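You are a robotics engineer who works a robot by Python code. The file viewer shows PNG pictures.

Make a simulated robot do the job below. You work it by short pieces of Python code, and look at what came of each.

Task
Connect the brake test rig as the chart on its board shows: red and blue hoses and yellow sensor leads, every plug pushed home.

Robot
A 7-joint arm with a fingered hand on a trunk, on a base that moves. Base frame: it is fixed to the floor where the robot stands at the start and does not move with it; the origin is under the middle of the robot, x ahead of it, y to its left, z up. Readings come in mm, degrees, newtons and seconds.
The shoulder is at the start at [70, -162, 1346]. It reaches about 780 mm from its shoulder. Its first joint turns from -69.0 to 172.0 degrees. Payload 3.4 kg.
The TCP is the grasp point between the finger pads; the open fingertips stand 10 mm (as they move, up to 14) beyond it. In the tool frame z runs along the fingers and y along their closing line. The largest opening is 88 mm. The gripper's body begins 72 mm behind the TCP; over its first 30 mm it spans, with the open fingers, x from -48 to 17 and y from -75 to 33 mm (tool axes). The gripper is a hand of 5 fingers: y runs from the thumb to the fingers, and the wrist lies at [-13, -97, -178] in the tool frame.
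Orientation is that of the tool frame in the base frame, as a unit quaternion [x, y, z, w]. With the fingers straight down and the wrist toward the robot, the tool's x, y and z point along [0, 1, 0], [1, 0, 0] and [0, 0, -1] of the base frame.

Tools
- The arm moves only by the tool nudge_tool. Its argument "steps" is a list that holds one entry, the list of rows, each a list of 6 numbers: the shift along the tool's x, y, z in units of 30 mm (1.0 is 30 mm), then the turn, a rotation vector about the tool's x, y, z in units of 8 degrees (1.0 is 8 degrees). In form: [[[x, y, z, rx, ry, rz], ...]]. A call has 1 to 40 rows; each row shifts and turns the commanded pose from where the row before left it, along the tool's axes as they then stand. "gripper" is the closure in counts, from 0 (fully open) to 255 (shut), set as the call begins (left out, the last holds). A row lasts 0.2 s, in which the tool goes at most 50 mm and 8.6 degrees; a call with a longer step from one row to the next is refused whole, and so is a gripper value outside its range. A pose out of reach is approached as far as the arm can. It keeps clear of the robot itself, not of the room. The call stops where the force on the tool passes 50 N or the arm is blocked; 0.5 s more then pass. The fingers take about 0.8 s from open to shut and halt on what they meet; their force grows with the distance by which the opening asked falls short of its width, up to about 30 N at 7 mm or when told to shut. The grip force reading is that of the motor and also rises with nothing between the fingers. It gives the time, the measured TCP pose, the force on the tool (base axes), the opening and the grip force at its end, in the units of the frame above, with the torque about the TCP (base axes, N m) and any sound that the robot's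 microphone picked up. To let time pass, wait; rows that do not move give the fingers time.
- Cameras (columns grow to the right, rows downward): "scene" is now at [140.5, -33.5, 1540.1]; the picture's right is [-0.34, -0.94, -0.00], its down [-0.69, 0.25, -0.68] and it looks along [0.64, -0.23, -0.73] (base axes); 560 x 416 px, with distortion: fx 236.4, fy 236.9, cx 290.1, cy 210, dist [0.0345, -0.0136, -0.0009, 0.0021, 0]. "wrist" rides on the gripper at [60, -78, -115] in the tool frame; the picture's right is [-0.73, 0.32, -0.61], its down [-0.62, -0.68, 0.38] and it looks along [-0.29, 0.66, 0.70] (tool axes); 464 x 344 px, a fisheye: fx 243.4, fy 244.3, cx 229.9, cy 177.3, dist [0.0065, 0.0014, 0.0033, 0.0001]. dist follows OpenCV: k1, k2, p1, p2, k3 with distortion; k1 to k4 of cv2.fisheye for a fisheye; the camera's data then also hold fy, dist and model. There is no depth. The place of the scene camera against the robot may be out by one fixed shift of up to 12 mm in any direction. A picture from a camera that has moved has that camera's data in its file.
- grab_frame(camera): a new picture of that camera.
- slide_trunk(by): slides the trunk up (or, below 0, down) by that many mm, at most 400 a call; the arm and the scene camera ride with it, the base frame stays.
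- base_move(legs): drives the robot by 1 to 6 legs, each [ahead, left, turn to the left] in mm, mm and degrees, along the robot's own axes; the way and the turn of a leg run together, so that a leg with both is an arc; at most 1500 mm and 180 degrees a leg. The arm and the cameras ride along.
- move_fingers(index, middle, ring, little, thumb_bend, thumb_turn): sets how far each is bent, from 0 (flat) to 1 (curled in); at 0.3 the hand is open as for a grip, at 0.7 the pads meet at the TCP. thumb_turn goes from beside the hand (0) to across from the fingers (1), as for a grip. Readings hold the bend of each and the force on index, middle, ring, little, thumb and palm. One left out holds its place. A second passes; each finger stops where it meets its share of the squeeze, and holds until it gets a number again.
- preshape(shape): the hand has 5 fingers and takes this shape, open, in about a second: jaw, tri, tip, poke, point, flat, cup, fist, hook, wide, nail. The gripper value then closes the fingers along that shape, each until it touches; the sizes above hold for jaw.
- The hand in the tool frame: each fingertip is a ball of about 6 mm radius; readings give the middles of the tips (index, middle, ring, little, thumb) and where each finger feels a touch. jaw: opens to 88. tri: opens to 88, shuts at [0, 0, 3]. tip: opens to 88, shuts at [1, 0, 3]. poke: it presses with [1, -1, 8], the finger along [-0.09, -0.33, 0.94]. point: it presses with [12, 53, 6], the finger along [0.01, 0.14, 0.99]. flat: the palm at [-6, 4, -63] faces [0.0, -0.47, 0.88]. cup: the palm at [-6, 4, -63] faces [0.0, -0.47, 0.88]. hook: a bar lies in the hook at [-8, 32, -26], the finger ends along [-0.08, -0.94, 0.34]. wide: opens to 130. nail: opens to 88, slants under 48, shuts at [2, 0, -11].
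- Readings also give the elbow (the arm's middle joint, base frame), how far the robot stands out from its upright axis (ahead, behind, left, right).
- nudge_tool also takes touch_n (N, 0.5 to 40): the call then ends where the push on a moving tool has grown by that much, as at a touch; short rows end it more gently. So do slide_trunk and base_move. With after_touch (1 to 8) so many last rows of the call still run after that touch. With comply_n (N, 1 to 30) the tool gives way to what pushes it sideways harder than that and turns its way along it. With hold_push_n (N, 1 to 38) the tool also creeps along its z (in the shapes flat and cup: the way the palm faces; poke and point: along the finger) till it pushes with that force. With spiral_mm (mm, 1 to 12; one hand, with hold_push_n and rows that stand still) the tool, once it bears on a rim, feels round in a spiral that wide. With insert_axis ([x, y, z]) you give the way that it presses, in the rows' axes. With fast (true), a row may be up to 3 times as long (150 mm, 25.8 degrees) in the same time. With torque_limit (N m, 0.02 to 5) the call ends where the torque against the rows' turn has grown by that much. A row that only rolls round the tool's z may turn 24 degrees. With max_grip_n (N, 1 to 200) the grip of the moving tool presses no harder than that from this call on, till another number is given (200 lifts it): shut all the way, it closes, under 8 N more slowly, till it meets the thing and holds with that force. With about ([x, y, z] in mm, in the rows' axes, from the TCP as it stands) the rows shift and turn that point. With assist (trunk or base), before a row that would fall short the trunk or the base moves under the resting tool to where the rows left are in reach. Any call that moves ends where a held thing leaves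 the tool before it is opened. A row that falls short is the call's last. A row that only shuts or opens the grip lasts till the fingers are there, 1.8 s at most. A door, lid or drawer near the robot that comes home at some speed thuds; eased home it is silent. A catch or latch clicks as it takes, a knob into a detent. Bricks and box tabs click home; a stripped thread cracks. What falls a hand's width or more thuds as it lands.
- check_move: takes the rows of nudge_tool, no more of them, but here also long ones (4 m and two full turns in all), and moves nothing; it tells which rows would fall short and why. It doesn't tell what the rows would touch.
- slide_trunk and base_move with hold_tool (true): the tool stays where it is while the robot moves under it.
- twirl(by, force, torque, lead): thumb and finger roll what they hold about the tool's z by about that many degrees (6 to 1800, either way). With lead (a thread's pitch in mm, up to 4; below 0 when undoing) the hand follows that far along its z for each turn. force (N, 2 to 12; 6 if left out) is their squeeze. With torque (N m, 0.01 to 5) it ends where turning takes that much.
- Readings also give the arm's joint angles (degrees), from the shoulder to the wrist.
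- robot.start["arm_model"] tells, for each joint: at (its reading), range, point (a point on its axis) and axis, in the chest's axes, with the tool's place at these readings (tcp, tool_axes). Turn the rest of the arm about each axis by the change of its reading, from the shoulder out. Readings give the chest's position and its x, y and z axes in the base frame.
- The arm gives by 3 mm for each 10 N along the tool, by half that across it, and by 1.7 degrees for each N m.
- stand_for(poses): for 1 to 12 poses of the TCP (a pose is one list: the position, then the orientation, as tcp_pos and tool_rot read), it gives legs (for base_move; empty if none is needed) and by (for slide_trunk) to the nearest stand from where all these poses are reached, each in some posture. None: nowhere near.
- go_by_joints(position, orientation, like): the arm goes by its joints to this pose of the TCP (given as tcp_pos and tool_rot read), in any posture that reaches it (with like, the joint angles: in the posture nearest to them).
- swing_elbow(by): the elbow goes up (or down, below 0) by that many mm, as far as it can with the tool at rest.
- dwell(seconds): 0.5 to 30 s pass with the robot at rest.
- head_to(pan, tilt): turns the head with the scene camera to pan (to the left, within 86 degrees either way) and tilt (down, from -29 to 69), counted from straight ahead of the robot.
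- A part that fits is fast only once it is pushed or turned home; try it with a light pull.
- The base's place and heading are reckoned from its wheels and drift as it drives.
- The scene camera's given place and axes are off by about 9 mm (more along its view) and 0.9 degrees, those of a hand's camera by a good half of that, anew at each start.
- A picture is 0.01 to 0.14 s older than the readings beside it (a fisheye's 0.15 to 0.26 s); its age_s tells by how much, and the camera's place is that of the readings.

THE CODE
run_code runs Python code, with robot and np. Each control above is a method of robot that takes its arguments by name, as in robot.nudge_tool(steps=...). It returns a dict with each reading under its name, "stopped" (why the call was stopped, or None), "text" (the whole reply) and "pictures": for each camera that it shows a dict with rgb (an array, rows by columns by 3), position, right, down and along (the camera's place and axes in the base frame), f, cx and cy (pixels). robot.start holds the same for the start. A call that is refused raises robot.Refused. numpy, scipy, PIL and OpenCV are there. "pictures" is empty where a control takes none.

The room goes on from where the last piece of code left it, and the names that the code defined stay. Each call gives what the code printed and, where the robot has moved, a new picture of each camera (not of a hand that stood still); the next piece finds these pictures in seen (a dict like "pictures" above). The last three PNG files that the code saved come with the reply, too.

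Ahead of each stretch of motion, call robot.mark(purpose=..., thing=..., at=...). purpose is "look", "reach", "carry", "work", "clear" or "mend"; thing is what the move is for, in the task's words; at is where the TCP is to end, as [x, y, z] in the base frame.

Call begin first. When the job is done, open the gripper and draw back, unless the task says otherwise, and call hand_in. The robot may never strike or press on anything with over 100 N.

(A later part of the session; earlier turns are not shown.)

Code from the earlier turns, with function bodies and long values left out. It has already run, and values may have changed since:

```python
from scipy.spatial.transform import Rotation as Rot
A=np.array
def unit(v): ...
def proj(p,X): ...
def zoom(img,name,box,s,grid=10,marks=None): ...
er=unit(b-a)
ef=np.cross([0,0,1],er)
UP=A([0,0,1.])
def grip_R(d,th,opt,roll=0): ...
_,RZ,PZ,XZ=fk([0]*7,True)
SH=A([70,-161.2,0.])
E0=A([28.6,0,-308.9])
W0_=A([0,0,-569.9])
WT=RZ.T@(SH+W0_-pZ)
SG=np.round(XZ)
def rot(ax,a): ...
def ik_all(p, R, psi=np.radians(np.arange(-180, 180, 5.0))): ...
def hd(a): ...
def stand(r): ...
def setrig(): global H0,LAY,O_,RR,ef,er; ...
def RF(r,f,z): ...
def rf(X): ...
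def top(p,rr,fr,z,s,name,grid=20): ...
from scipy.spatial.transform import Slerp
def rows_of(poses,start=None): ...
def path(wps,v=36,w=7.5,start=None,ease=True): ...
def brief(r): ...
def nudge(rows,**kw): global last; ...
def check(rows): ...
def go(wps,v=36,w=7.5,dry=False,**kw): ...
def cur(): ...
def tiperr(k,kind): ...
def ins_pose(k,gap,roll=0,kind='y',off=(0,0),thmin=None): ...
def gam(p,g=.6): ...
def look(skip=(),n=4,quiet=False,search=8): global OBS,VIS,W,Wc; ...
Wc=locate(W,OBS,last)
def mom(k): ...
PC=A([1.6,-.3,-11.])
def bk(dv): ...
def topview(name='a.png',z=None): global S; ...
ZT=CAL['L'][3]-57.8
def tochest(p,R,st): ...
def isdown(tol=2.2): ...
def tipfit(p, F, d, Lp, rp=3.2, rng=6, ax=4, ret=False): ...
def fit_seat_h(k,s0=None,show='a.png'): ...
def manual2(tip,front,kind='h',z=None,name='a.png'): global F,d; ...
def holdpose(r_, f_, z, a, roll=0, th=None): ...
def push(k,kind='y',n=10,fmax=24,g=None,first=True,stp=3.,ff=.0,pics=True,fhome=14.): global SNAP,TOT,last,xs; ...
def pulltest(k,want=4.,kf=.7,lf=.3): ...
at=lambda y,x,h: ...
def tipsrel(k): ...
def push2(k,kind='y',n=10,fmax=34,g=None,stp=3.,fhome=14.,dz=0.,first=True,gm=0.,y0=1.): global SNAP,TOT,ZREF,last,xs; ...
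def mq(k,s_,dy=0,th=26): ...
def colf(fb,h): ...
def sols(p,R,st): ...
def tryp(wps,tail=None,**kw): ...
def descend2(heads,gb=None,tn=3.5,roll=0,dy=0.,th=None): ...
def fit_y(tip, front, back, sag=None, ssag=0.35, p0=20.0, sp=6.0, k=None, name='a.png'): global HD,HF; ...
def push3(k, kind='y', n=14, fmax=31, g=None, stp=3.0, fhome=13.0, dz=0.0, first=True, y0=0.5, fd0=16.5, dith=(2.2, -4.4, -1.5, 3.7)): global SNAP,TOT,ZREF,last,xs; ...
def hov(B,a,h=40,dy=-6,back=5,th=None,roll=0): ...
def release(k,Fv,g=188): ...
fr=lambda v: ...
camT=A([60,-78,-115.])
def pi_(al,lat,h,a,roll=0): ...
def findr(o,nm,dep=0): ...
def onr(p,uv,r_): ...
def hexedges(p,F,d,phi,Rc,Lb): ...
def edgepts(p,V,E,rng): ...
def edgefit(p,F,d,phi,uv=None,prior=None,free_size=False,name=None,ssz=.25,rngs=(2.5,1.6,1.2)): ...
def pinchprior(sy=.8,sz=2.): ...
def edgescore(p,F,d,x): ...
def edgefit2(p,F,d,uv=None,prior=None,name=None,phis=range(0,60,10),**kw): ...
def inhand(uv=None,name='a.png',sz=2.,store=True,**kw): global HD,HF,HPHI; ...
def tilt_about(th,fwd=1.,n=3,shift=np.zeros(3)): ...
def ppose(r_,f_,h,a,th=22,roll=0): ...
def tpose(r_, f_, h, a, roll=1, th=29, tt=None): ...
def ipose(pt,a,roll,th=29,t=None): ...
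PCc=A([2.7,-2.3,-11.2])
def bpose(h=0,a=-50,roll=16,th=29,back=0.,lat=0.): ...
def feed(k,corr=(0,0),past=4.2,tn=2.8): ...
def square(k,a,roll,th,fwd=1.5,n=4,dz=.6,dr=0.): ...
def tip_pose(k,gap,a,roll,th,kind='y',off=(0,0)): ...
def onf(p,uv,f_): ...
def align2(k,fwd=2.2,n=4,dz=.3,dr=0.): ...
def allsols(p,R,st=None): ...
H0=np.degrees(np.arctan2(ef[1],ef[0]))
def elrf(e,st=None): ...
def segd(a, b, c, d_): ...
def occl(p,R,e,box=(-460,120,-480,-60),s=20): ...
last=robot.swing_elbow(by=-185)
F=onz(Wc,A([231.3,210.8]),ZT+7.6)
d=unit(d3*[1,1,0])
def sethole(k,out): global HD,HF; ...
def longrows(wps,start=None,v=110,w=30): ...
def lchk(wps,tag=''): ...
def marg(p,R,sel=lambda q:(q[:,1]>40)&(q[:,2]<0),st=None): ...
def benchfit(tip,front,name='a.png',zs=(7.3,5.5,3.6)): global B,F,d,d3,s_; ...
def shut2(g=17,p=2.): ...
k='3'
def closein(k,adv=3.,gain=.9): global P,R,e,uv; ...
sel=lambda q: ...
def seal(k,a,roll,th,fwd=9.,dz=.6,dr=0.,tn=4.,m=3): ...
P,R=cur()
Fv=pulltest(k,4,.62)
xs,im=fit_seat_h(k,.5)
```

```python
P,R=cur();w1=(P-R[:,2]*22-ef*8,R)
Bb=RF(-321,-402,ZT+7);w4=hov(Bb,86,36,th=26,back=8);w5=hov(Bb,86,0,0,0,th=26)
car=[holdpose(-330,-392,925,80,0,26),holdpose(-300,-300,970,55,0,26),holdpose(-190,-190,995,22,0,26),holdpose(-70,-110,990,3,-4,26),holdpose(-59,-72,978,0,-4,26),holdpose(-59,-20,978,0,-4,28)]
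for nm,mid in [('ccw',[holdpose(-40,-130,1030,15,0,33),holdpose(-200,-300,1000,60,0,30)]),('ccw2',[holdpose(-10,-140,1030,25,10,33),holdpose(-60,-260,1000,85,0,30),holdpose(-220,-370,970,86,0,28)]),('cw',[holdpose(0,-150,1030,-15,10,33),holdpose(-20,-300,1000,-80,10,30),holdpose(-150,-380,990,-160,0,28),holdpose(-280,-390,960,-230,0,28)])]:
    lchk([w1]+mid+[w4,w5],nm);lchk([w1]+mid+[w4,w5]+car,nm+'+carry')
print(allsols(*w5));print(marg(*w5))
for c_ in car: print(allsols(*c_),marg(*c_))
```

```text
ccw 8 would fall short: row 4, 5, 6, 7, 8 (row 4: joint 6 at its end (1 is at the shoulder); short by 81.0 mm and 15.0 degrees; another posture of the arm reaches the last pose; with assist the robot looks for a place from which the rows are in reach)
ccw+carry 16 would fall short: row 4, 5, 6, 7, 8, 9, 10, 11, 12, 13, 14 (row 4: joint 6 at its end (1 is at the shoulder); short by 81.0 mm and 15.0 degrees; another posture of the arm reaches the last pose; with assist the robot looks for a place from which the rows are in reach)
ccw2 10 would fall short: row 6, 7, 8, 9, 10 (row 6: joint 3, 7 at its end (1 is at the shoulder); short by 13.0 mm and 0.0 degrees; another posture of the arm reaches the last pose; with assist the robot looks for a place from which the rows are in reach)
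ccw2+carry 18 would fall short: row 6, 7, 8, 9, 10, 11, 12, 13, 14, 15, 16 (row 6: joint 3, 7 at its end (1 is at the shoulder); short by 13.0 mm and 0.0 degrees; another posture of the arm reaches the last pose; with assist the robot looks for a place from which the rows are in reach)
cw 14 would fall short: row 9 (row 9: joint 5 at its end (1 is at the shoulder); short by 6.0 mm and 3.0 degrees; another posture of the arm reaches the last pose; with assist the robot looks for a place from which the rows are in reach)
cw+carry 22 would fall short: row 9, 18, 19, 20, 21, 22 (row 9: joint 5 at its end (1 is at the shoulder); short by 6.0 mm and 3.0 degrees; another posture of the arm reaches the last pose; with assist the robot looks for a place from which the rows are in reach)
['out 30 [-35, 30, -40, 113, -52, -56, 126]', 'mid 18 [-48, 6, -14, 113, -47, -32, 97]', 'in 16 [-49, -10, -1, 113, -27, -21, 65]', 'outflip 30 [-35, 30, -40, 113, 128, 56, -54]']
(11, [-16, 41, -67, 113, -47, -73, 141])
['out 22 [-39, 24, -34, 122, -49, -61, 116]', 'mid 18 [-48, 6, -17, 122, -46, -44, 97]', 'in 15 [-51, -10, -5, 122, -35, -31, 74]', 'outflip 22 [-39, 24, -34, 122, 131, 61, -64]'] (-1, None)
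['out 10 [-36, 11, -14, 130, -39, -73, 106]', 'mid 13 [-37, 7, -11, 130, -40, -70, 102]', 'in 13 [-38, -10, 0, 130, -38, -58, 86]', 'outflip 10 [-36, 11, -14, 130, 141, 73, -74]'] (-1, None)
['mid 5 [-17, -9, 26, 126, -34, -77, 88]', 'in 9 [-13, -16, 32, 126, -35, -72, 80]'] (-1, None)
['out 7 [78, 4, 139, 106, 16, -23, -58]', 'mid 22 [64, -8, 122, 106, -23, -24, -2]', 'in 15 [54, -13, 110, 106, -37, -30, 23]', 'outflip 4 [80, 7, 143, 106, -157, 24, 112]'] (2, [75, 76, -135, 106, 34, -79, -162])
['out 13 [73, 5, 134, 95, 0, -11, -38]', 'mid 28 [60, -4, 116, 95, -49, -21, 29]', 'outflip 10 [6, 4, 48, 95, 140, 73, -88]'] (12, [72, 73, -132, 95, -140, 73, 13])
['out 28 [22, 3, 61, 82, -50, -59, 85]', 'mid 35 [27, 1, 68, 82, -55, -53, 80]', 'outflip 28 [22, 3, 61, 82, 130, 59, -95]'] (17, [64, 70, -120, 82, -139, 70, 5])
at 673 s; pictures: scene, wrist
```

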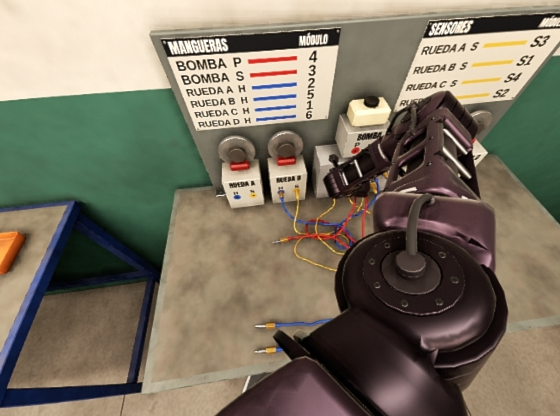

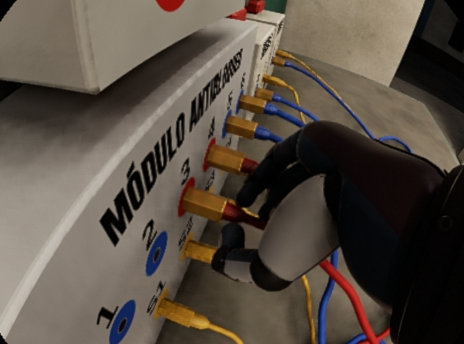

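```python
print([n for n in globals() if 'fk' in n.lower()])
def fkq(q,st=None):
    st=st or stand(last);q=np.radians(A(q,float));Rs=[rot(SG[i],q[i])[0] for i in range(7)]
    R3=Rs[0]@Rs[1]@Rs[2];el=SH+R3@E0;w=el+R3@Rs[3]@(W0_-E0);Rt=R3@Rs[3]@Rs[4]@Rs[5]@Rs[6]@RZ;p=w-Rt@WT
    Rb=rot(UP,np.radians(H0+st[2]))[0];o=RF(st[0],st[1],st[3]);return o+Rb@p,Rb@Rt,o+Rb@el,o+Rb@w
p_,R_,e_,w_=fkq(last['joint angles']);print(rf(p_),rf(P),np.degrees(Rot.from_matrix(R_.T@R).magnitude()),rf(e_))
def nearq(p,R,q0):
    q,el=ik_all(*tochest(p,R,stand(last)),psi=np.radians(np.arange(-180,180,2.)));return q[np.argmin(np.abs(q-q0).sum(1))]
def simj(qa,qb,n=8):
    for t in np.linspace(0,1,n+1):
        p_,R_,e_,w_=fkq(qa+(qb-qa)*t);print('tcp',rf(p_).round(),'wrist',rf(w_).round(),'cam',rf(p_+R_@camT).round(),'el',rf(e_).round())
w2=holdpose(-20,-150,1035,12,8,34);qa=nearq(*w2,A(last['joint angles']));print(qa.round())
w4=hov(Bb,86,75,th=26,back=8)
for like in([-35,30,-40,113,128,56,-54],):
    qb=nearq(*w4,A(like));print(qb.round());simj(qa,qb)
```

```text
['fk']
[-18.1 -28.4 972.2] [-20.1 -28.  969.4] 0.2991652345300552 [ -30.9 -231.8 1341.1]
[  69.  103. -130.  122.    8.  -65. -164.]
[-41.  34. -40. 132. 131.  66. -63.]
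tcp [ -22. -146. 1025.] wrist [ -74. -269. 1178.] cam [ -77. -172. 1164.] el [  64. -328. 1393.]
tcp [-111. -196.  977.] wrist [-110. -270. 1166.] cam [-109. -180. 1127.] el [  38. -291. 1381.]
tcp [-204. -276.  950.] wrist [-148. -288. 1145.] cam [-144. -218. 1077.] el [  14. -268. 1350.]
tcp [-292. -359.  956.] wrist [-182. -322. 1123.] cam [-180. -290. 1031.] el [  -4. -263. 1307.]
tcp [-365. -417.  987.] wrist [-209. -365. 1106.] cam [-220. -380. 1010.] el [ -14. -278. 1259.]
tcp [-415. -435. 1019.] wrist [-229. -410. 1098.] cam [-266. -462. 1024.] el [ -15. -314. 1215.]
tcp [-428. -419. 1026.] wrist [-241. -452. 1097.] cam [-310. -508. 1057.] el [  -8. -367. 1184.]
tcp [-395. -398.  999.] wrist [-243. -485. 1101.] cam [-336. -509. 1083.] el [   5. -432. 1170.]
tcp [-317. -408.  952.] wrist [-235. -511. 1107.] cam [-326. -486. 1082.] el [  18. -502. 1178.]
at 673 s; pictures: none, as the robot has not moved
```

```python
selL=lambda q:(q[:,2]>-70)&(q[:,2]<115)&(q[:,1]<50)&(q[:,1]>-8)&(q[:,5]>0)&(q[:,4]>60)
for pos,a in [((-320,-370,930),75),((-290,-300,950),58),((-250,-300,950),58),((-190,-200,965),30),((-150,-220,965),30),((-150,-220,965),40),((-90,-140,980),10),((-59,-100,980),0)]:
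    print(pos,a,[((rl,th),marg(*holdpose(*pos,a,rl,th),selL)[0]) for rl in(-8,0,10) for th in (20,27)],marg(*holdpose(*pos,a,0,22),selL)[1])
```

```text
(-320, -370, 930) 75 [((-8, 20), 23), ((-8, 27), 25), ((0, 20), 19), ((0, 27), 21), ((10, 20), 11), ((10, 27), 15)] [-38, 21, -29, 124, 136, 66, -70]
(-290, -300, 950) 58 [((-8, 20), 20), ((-8, 27), 21), ((0, 20), 16), ((0, 27), 17), ((10, 20), 4), ((10, 27), 6)] [-37, 7, -9, 127, 143, 68, -82]
(-250, -300, 950) 58 [((-8, 20), 18), ((-8, 27), 19), ((0, 20), 15), ((0, 27), 16), ((10, 20), 0), ((10, 27), 6)] [-41, 21, -12, 129, 147, 70, -69]
(-190, -200, 965) 30 [((-8, 20), 13), ((-8, 27), 19), ((0, 20), 8), ((0, 27), 12), ((10, 20), -1), ((10, 27), -1)] [-22, -5, 23, 122, 151, 73, -93]
(-150, -220, 965) 30 [((-8, 20), 16), ((-8, 27), 20), ((0, 20), 7), ((0, 27), 7), ((10, 20), -1), ((10, 27), -1)] [-29, -5, 27, 125, 157, 69, -94]
(-150, -220, 965) 40 [((-8, 20), 13), ((-8, 27), 16), ((0, 20), 0), ((0, 27), 4), ((10, 20), -1), ((10, 27), -1)] [-40, 18, 14, 126, 163, 70, -75]
(-90, -140, 980) 10 [((-8, 20), 12), ((-8, 27), 17), ((0, 20), 8), ((0, 27), 13), ((10, 20), 2), ((10, 27), 1)] [0, -8, 52, 113, 148, 73, -106]
(-59, -100, 980) 0 [((-8, 20), 18), ((-8, 27), 19), ((0, 20), 17), ((0, 27), 18), ((10, 20), 19), ((10, 27), 17)] [15, -5, 64, 101, 138, 69, -107]
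at 673 s; pictures: none, as the robot has not moved
```

```python
w2=holdpose(-10,-160,1060,8,10,34);qa=nearq(*w2,A(last['joint angles']));print(qa.round())
lchk([w1,w2])
w4=hov(Bb,86,75,th=27,back=8,roll=-6)
qb=nearq(*w4,A([-35,30,-40,113,-52,-56,126]));print(qb.round());simj(qa,qb,12)
```

```text
[  69.  110. -126.  126.   13.  -65. -169.]
 3 every row is in reach
[-42.  32. -41. 128. -59. -64. 121.]
tcp [ -12. -155. 1050.] wrist [ -67. -274. 1205.] cam [ -64. -177. 1191.] el [  79. -358. 1407.]
tcp [ -50. -129. 1056.] wrist [ -90. -268. 1198.] cam [ -77. -171. 1199.] el [  62. -325. 1405.]
tcp [ -94. -118. 1052.] wrist [-115. -270. 1184.] cam [ -89. -176. 1191.] el [  43. -297. 1392.]
tcp [-139. -124. 1038.] wrist [-141. -280. 1167.] cam [-100. -192. 1167.] el [  26. -277. 1369.]
tcp [-180. -144. 1018.] wrist [-165. -299. 1147.] cam [-112. -219. 1130.] el [  11. -267. 1340.]
tcp [-216. -176.  994.] wrist [-186. -324. 1128.] cam [-128. -259. 1085.] el [  -1. -267. 1305.]
tcp [-246. -217.  970.] wrist [-204. -355. 1113.] cam [-153. -312. 1042.] el [  -8. -277. 1270.]
tcp [-273. -263.  950.] wrist [-219. -387. 1101.] cam [-187. -372. 1010.] el [ -11. -299. 1236.]
tcp [-296. -309.  937.] wrist [-230. -420. 1094.] cam [-228. -431.  997.] el [ -10. -330. 1206.]
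tcp [-315. -350.  933.] wrist [-237. -451. 1090.] cam [-271. -477. 1003.] el [  -6. -370. 1184.]
tcp [-328. -381.  935.] wrist [-240. -479. 1090.] cam [-307. -503. 1022.] el [   1. -416. 1171.]
tcp [-330. -400.  942.] wrist [-239. -504. 1091.] cam [-327. -508. 1048.] el [   9. -466. 1168.]
tcp [-317. -407.  952.] wrist [-233. -525. 1094.] cam [-325. -498. 1073.] el [  16. -518. 1177.]
at 673 s; pictures: scene, wrist
```

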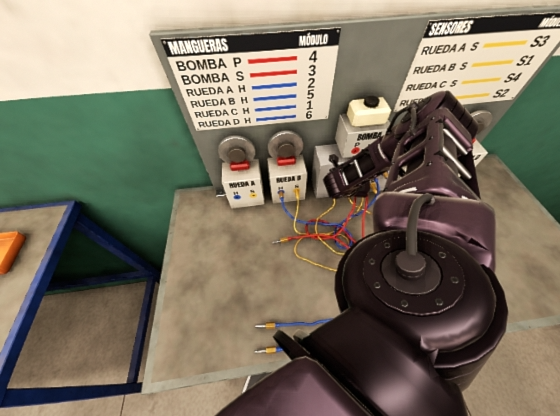

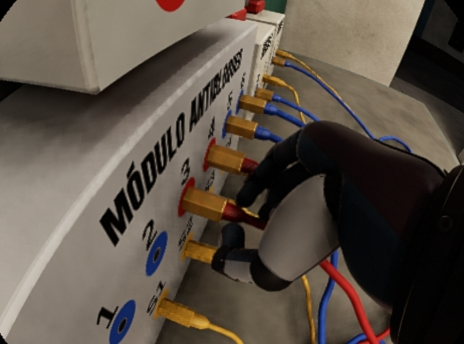

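```python
robot.mark(purpose='clear',thing='plug in 3',at=w2[0].tolist())
go([w1,w2],gripper=200)
robot.mark(purpose='reach',thing='blue hose plug',at=w4[0].tolist())
last=robot.go_by_joints(position=w4[0].tolist(),orientation=Rot.from_matrix(w4[1]).as_quat().tolist(),like=qb.tolist());brief(last)
look(n=6);topview('a.png');top(gam(Wc,.7),(-450,100),(-450,0),ZT+5,2.3,'b.png',50)
```

```text
t 674.8 tcp [ -10.8 -152.3 1052.2] F [0.4 1.  0. ] w 18.7 ff [0.1, 0.0, 0.0, 0.0, 0.1, 0.0] tips [2.4, 15.9, -10.0] [2.0, -16.8, -11.8] q [52, 107, -113, 126, 12, -63, -161] el [  65. -336. 1428.] zc 1394.9 | None ["joints allow a turn about the tool's z of: [230.0, -70.0]"]
t 680.4 tcp [-317.5 -407.6  951.3] F [-0.8  0.1  0. ] w 18.7 ff [0.0, 0.0, 0.1, 0.0, 0.0, 0.0] tips [2.4, 15.9, -10.0] [2.0, -16.8, -11.8] q [-45, 30, -37, 129, -59, -62, 118] el [  13. -532. 1178.] zc 1391.8 | None []
vis [-317.7 -408.   952. ] cam [-325.1 -498.5 1069. ] {'AH': [0.1, -0.0], 'AS': [0.0, 0.0], '1': [0.0, -0.1], '2': [-0.0, -0.1], 'P': [-0.1, 0.0], 'S': [-0.1, 0.0]} []
at 680 s; pictures: scene, wrist, a.png, b.png
```

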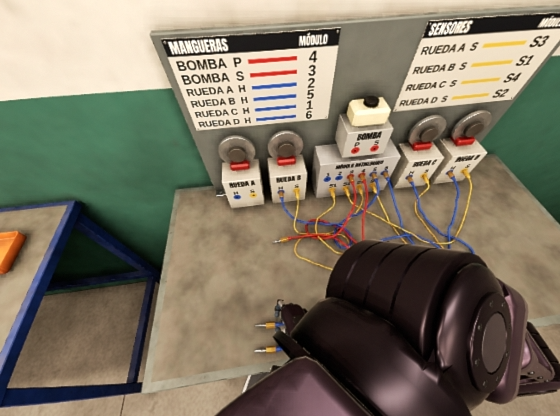

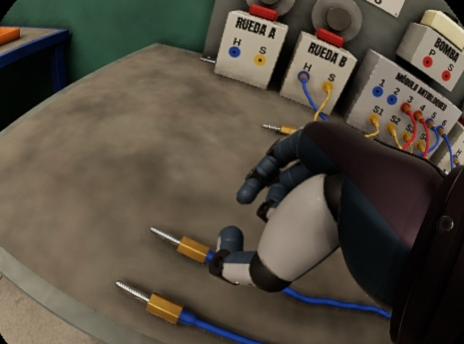

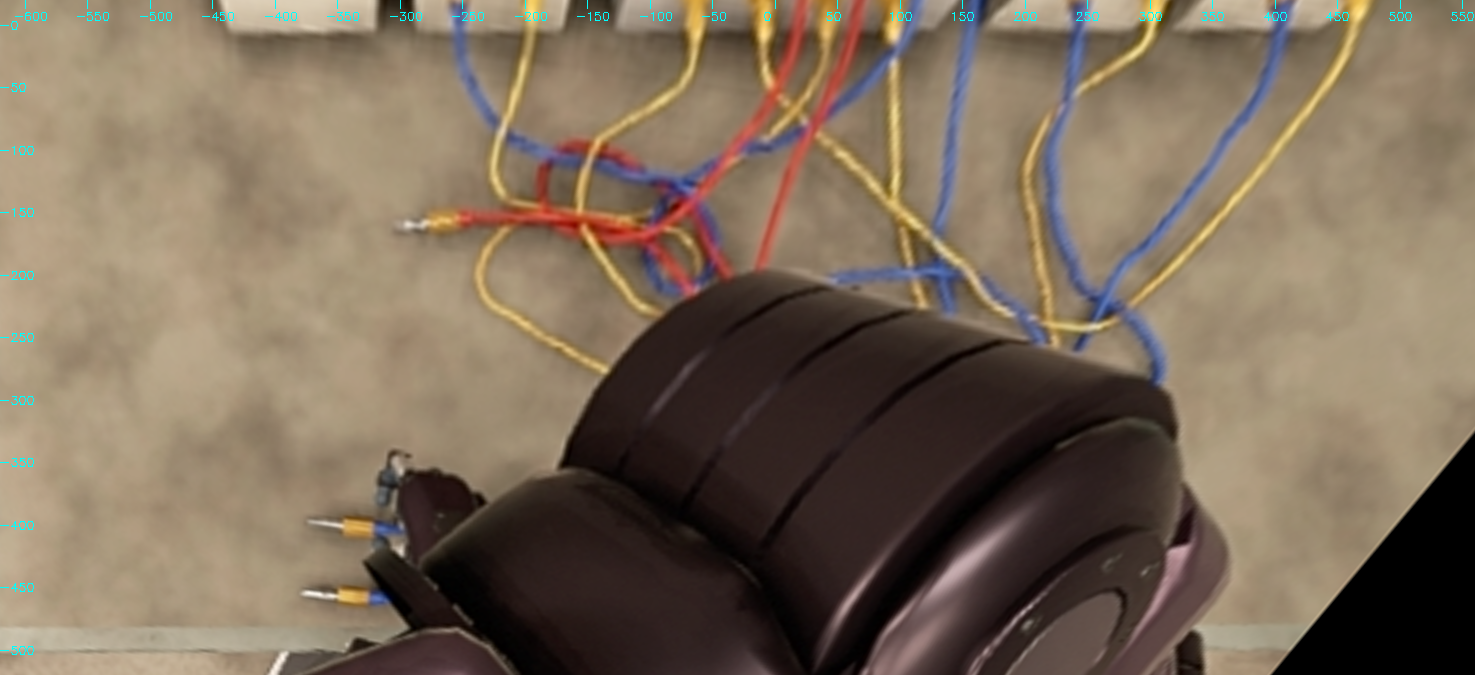

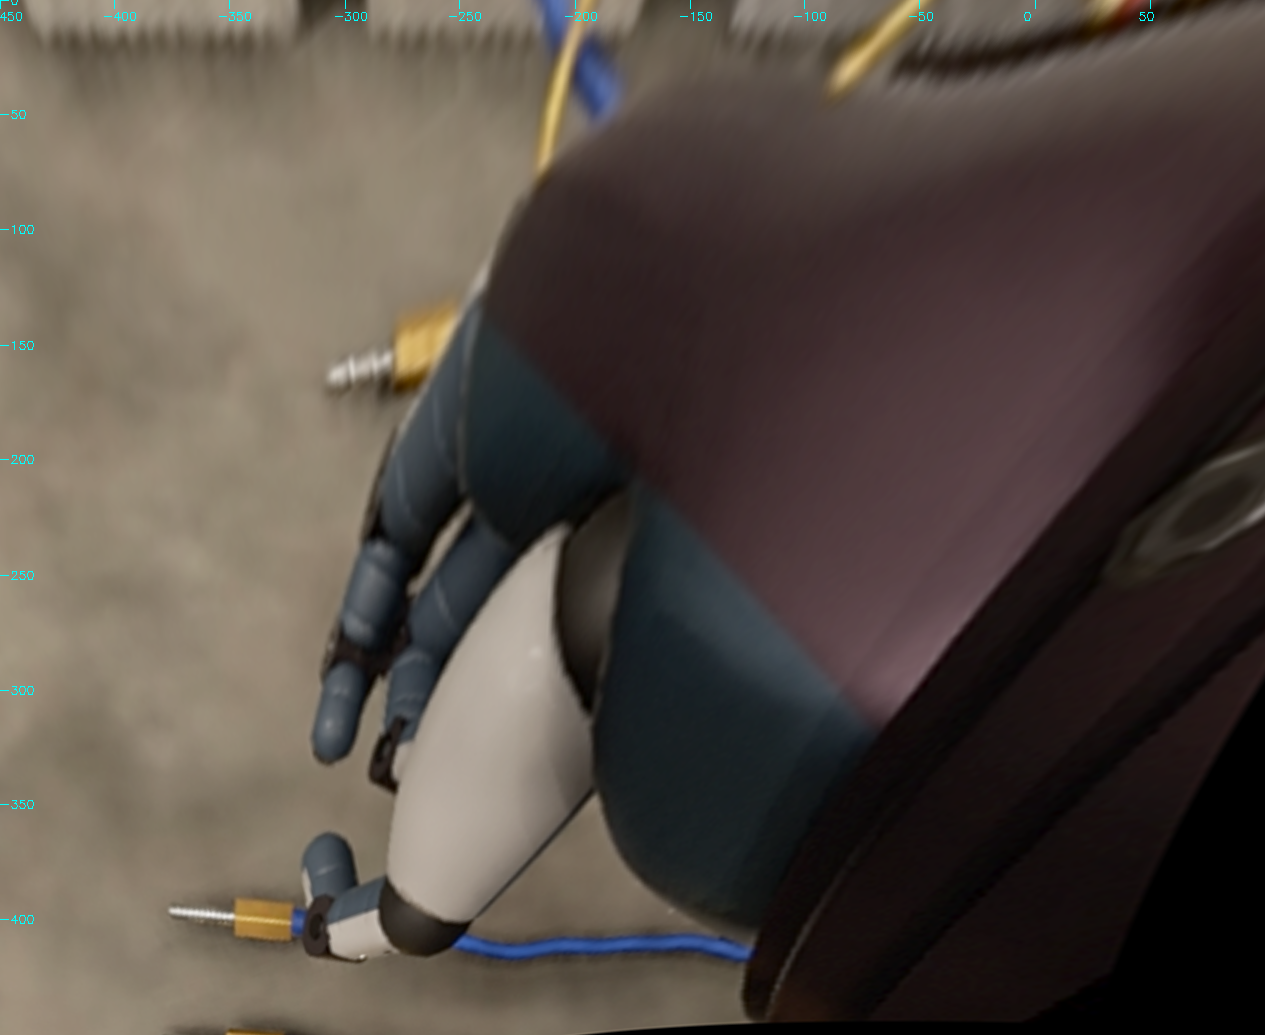

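```python
P,R=cur();zoom(gam(Wc,.6)['rgb'],'b.png',(135,210,235,275),10)
benchfit((154,230.7),(180.5,244))
a0=np.degrees(np.arctan2(-(d@er),d@ef));gp,Rg=bpose(0,a0,0,27)
car=[holdpose(-325,-385,925,79,-5,27),holdpose(-280,-300,955,56,-10,28),holdpose(-185,-205,975,28,-12,29),holdpose(-90,-135,985,8,-10,28),holdpose(-59,-75,978,0,-4,26),holdpose(-59,-20,978,0,-4,28)]
lchk([(gp+UP*14,Rg),(gp-UP*3,Rg)]+car)
```

```text
F [-346.1 -400.2  888.1] pitch -5.3 heading 82.5 [ 4.3  7.6 23.6 27. ] [0.2 0.3 0.4 0.7 1.3] B [-318.  -403.9  890.7] h 9.9
 10 every row is in reach
at 680 s; pictures: scene, wrist, b.png, a.png
```

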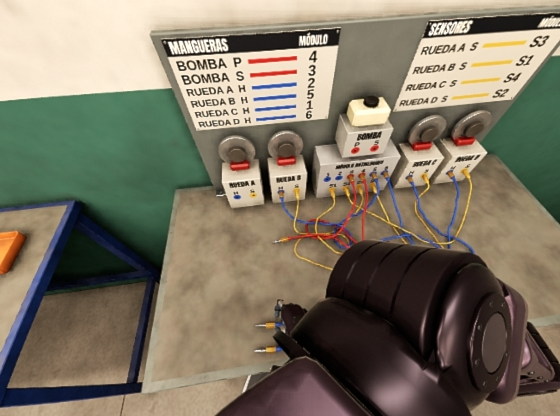

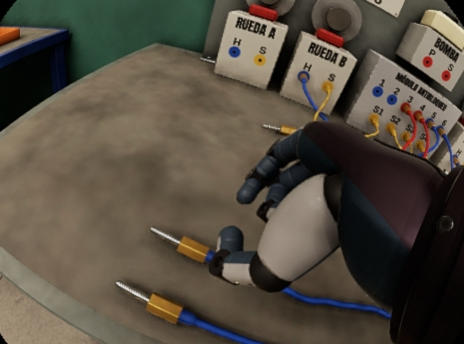

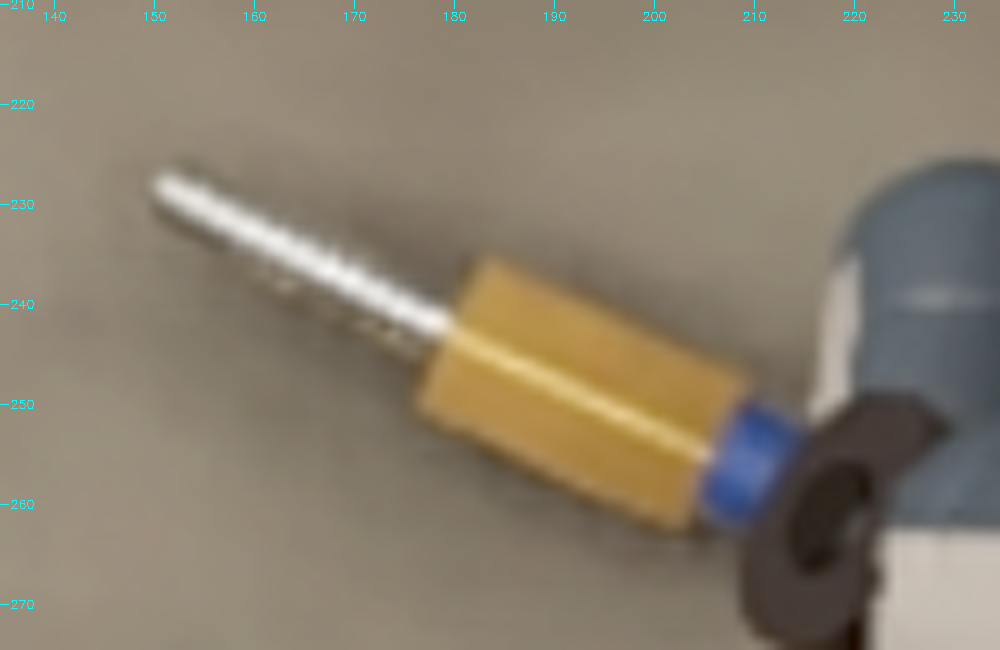

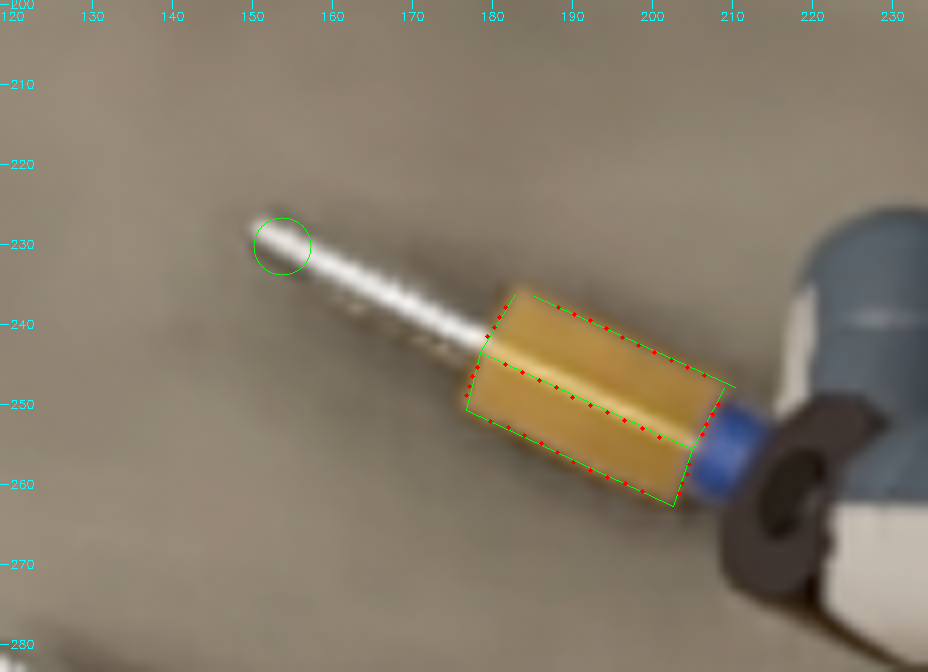

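```python
manual2((153,230.2),(180.8,244),name=None);F=(F+RF(-346.1,-400.2,888.1))/2
def descend3(a,gb=28.3,th=27,roll=0,op=186,tn=3.,v=12):
    B=F-d*gb;Rg=grip_R(hd(a),th,'A',roll);gp=B-Rg@PC
    robot.mark(purpose='reach',thing='plug',at=gp.tolist())
    ps=path([(gp+UP*30,Rg),(gp+UP*16,Rg)] if cur()[0][2]>gp[2]+45 else [(gp+UP*16,Rg)],v=v,w=4,ease=False);ps2=[(gp+UP*h,Rg) for h in(10,6,3,1,-1,-3,-5)]
    t=check(rows_of(ps+ps2))
    if not t.startswith('every'): print(t[:300]);return False
    nudge(rows_of(ps+ps2),touch_n=tn,gripper=op);return True
if descend3(86):
    print(isdown());look(n=8,quiet=True);P,R=cur();c=proj(Wc,F);zoom(gam(Wc,.6)['rgb'],'b.png',(c[0]-60,c[1]-50,c[0]+80,c[1]+60),8,marks=[c,proj(Wc,F+d*27)])
    benchfit(proj(Wc,F+d*27)*0+tipfit(Wc,F,d,30.2)[0],c);print(fr(P+R@A(last['fingertips'][0])),fr(P+R@A(last['fingertips'][4])),fr(P+R@PCc))
```

```text
manual [-346.2 -400.6  888.1] heading 84.9 len 26.7
t 684.8 tcp [-320.7 -399.6  875.5] F [ 0.9 -0.3  1.1] w 25.0 ff [0.5, 0.1, 0.0, 0.0, 0.4, 0.0] tips [1.3, 18.9, -11.0] [0.7, -18.7, -12.5] q [-38, 28, -36, 113, -54, -52, 126] el [  -9. -520. 1157.] zc 1392.8 | stopped in row 12: the force on the tool changed by as much as was asked; the commanded pose now lies on the row's line, as far along as the tool got ['touch: [[-2.1, 14.1, -5.2], -, -, -, [-3.2, -21.0, -5.5]]', "joints allow a turn about the tool's z of: [50.0, -180.0]", "stopped in row 12: the force on the tool changed by as much as was asked; the commanded pose now lies on the row's line, as far along as the tool got"]
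tips over bench 6.0 grip point in tool [  2.6  -1.9 -11.9]
True
F [-345.5 -400.1  888.3] pitch -4.4 heading 83.0 [ 7.7  7.8 23.5 27. ] [0.3 0.4 0.5 0.6 1.1] B [-317.3 -403.6  890.5] h 9.7
[ 2.5 21.3  5.9] [ -0.9 -16.1   6.9] [2.4 0.1 6.7]
at 685 s; pictures: scene, wrist, b.png, a.png
```

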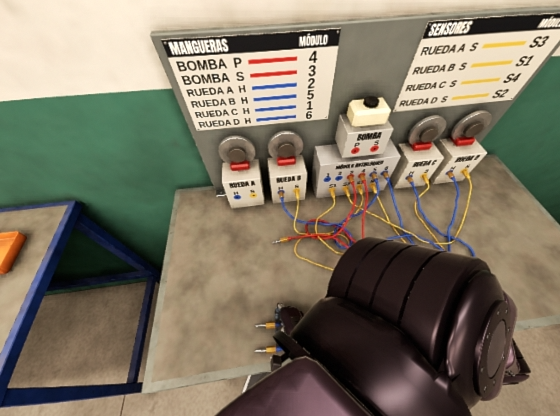

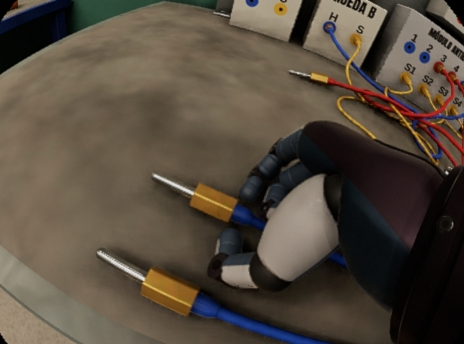

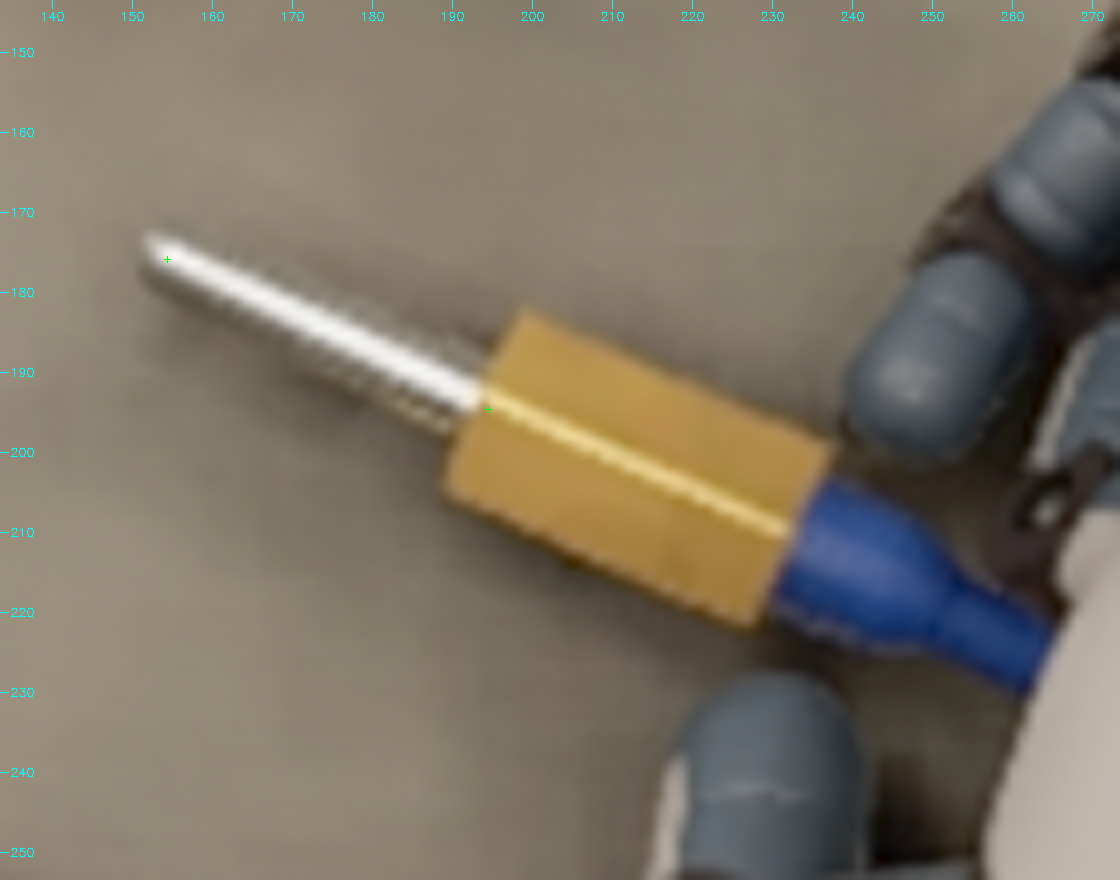

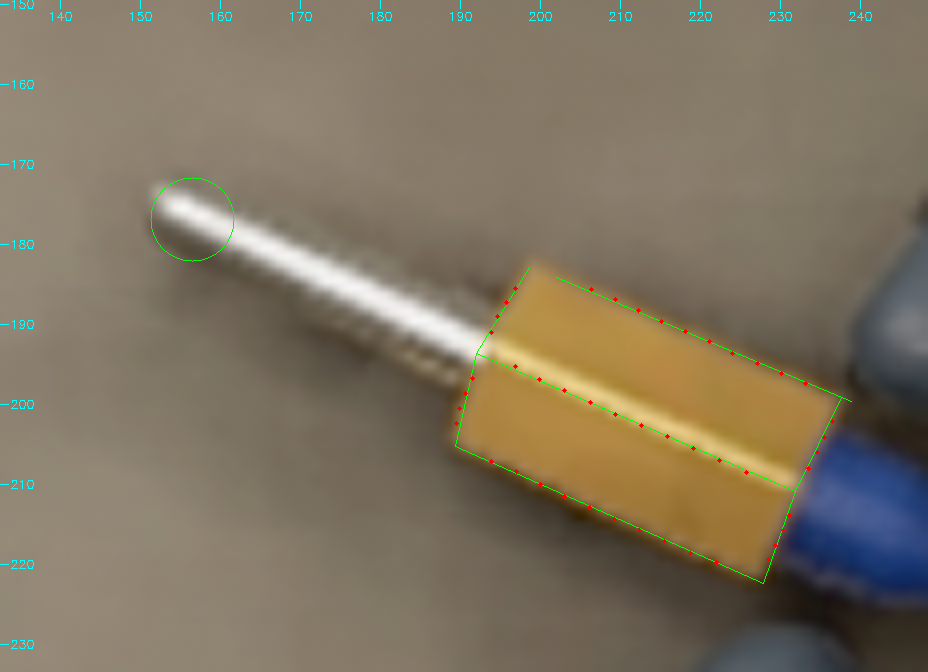

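```python
nudge([bk(-d*1.4+UP*.3),bk(-d*1.2)])
shut2(17,1.5)
look(n=6,quiet=True);P,R=cur()
zoom(gam(Wc,.6)['rgb'],'b.png',(135,150,285,265),7)
```

```text
t 685.5 tcp [-319.8 -402.   875.3] F [ 0.1  0.1 -0.4] w 25.1 ff [0.0, 0.0, 0.0, 0.0, 0.0, 0.0] tips [1.0, 18.3, -10.3] [0.7, -18.7, -12.5] q [-38, 28, -36, 113, -54, -52, 126] el [  -9. -518. 1161.] zc 1392.8 | None ["joints allow a turn about the tool's z of: [60.0, -180.0]"]
t 688.0 tcp [-319.5 -402.   875.1] F [-0.4  0.1  2.8] w 2.9 ff [15.3, 0.0, 0.0, 0.0, 15.1, 0.0] tips [2.8, 3.7, -12.1] [2.5, -12.9, -12.0] q [-38, 28, -36, 113, -54, -51, 126] el [  -9. -518. 1161.] zc 1392.8 | None ['mean force: [-0.1, -0.22, 2.41]', 'touch: [[4.2, 1.1, -8.8], -, -, -, [2.9, -8.3, -9.7]]', "joints allow a turn about the tool's z of: [60.0, -180.0]"]
at 688 s; pictures: scene, wrist, b.png
```

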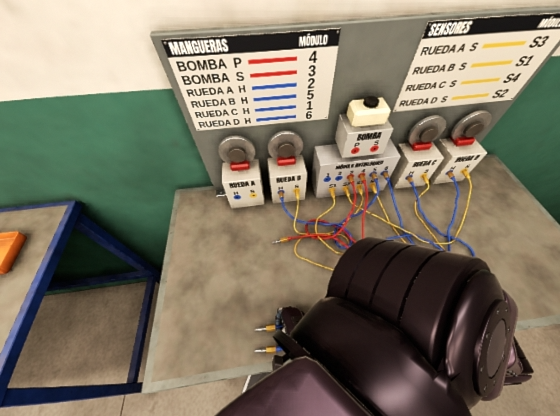

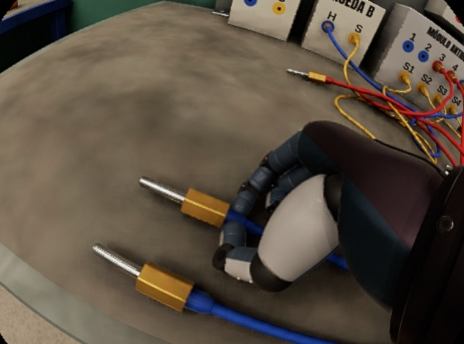

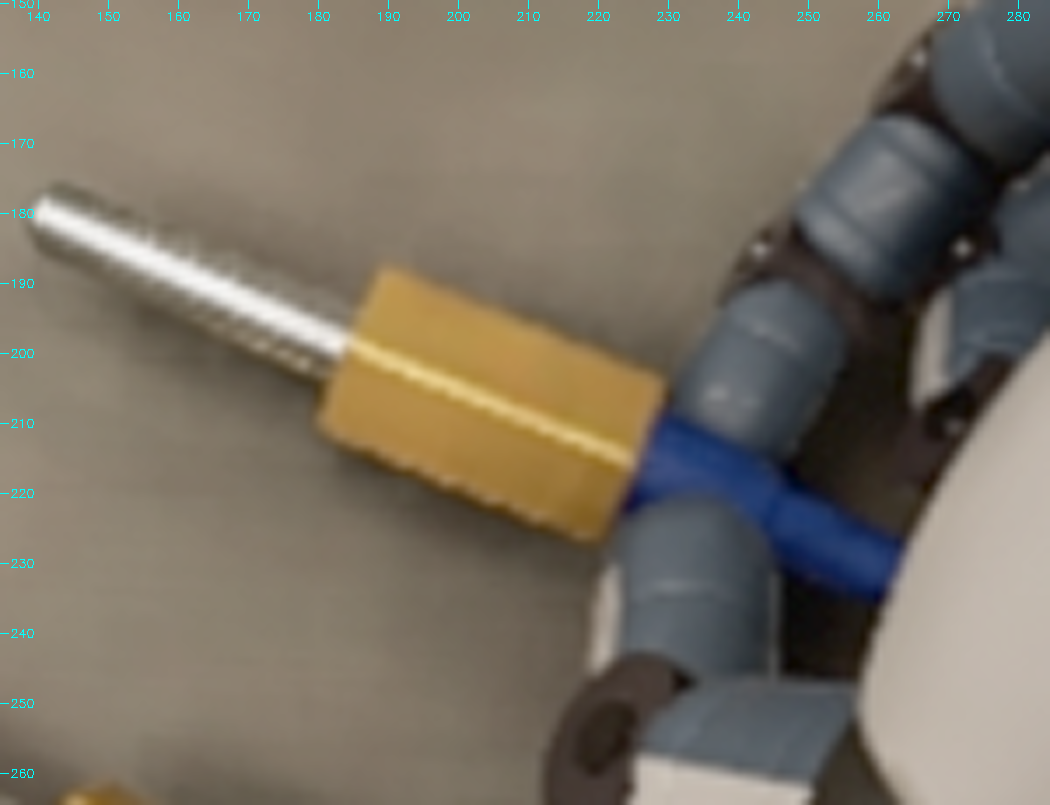

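```python
HF=A([29.5,-6.5,1.]);HD=unit([.9,-.02,.43]);inhand((143.5,181.3),sz=1.2)
k='2'
wp=[(P+UP*8+d*2,R),holdpose(-324,-385,925,79,-5,27),holdpose(-280,-300,955,56,-10,28)]
if tryp(wp,v=22,w=6):
    robot.mark(purpose='carry',thing='blue hose plug to port 2',at=holdpose(-59,-72,978,0,-4,26)[0].tolist())
    go(wp,v=22,w=6);look(n=6,quiet=True);P,R=cur();zoom(gam(Wc,.6)['rgb'],'b.png',(120,130,300,280),6);topview('c.png')
```

```text
F [29.7 -7.3  0.5] pitch 25.6 yaw -2.3 pinch-fingers [ 0.1 -1.5 -0.4] back 29.9 tip [57.6 -8.6 13.9] size [ 7.   7.8 23.4 27. ] sd [0.4 0.6 0.6 0.8] med 0.10 uv [143.4 181.1]
8 every row is in reach
t 690.1 tcp [-281.1 -294.2  943.5] F [ 0.6  1.  -0.5] w 2.3 ff [14.2, 0.1, 0.1, 0.0, 14.2, 0.0] tips [2.8, 3.7, -12.1] [2.5, -12.9, -12.0] q [-39, 14, -17, 123, -54, -67, 118] el [ -52. -574. 1139.] zc 1392.9 | None ['touch: [[3.0, 0.7, -9.2], -, -, -, [3.3, -8.6, -9.4]]', "joints allow a turn about the tool's z of: [20.0, -250.0]"]
at 690 s; pictures: scene, wrist, a.png, b.png, c.png
```

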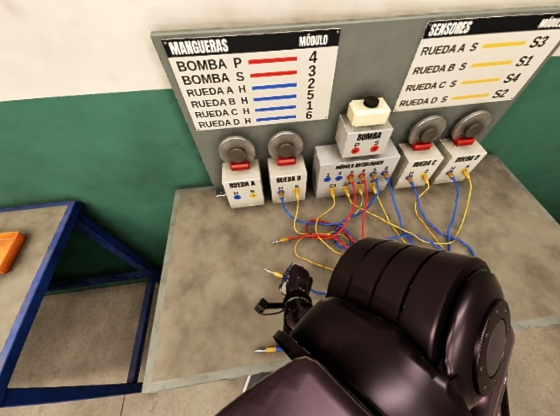

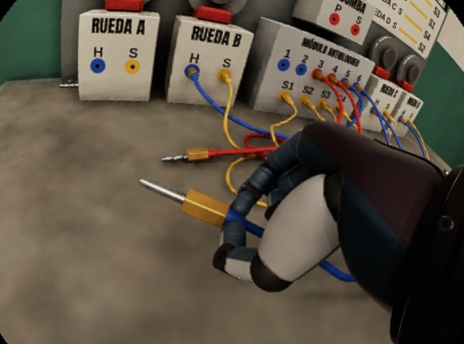

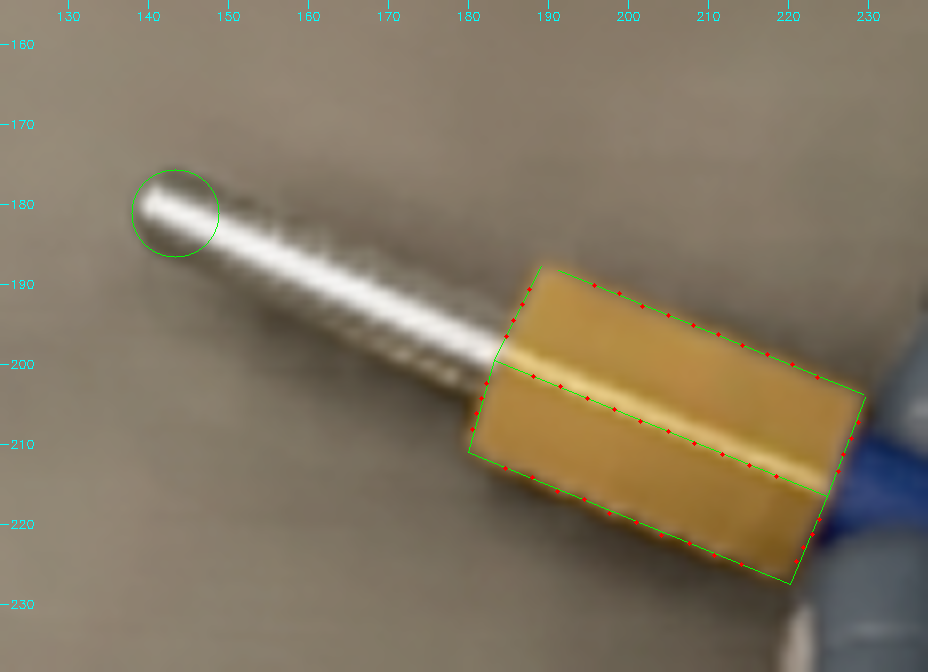

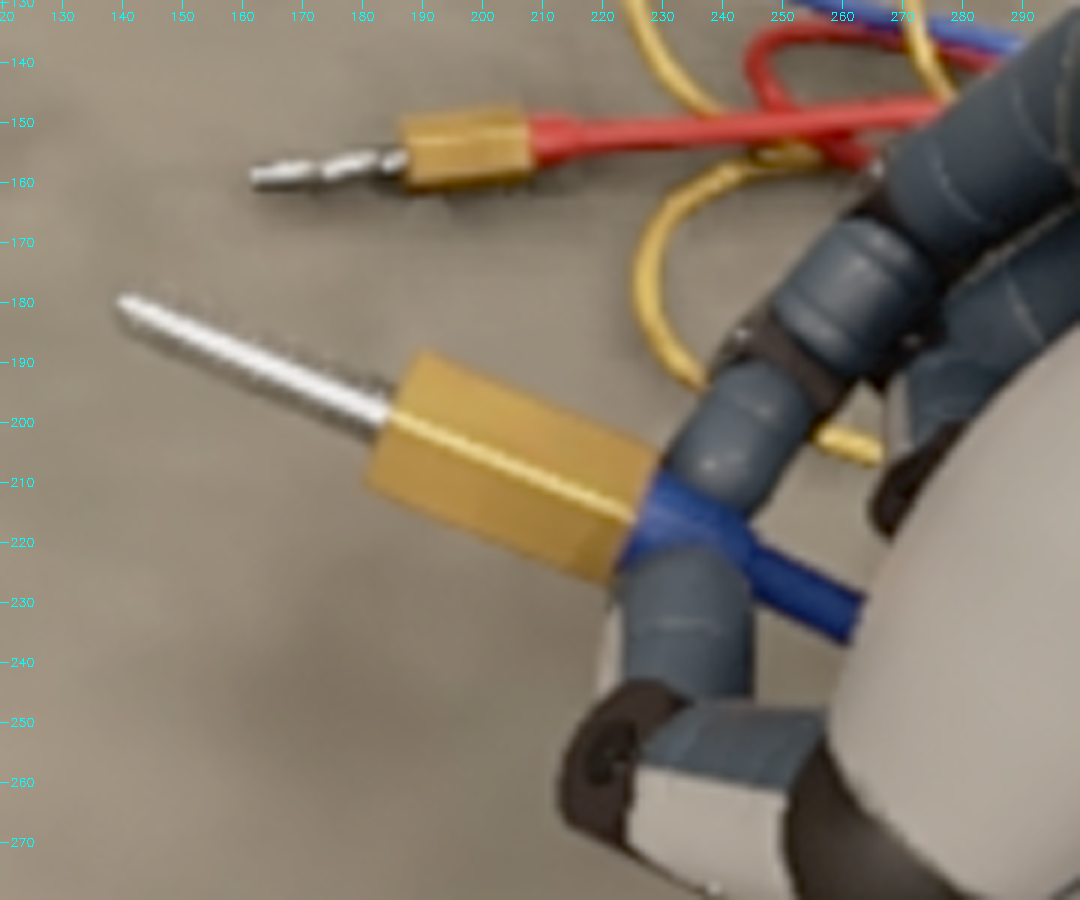

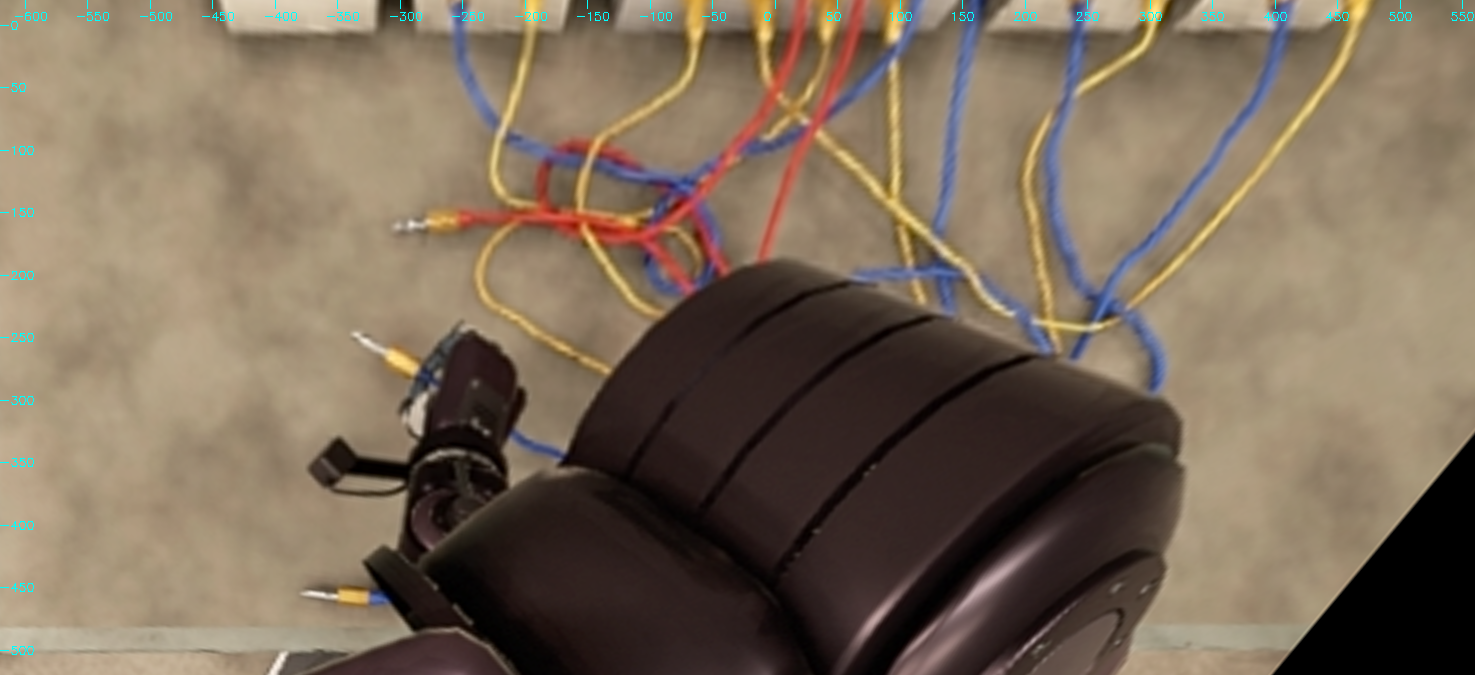

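```python
pt,Rt=ins_pose(k,16,-6,'h',thmin=25)
wp=[holdpose(-185,-205,978,28,-12,29),holdpose(-90,-135,988,8,-10,28),(pt,Rt)]
ok=tryp(wp,[(pt+ef*55,Rt)],v=22,w=6)
if ok:
    go(wp,v=22,w=6);look(n=8);P,R=cur()
    uv=tipfit(Wc,P+R@HF,R@HD,30.2,rng=8)[0];print(uv);inhand(uv,sz=1.);tiperr(k,'h');topview('c.png')
```

```text
16 every row is in reach
t 693.8 tcp [-50.8 -72.8 969.1] F [ 0.2 -0.1  0. ] w 2.2 ff [14.1, 0.0, 0.0, 0.1, 14.0, 0.0] tips [2.8, 3.7, -12.1] [2.5, -12.9, -12.0] q [4, 6, 45, 94, -41, -76, 96] el [-192. -416. 1089.] zc 1391.2 | None ['touch: [[2.4, 0.8, -8.5], -, -, -, [3.5, -9.9, -10.7]]', "joints allow a turn about the tool's z of: [200.0, -360.0]"]
vis [-51.7 -71.4 967.9] cam [-142.6  -64.5 1084.7] {'1': [0.0, 0.1], '2': [0.0, -0.1]} []
[142.8 179.8]
F [29.9 -7.2  0.3] pitch 22.5 yaw -3.2 pinch-fingers [-0.4 -1.   0.9] back 30.0 tip [58.5 -9.  12.1] size [70.9  7.7 23.3 27. ] sd [0.4 0.5 0.7 0.8] med 0.19 uv [142.9 179.6]
tip-socket [-0.26, -13.9, 2.99] yaw 1.1 pitch 3.1
at 694 s; pictures: scene, wrist, a.png, c.png
```

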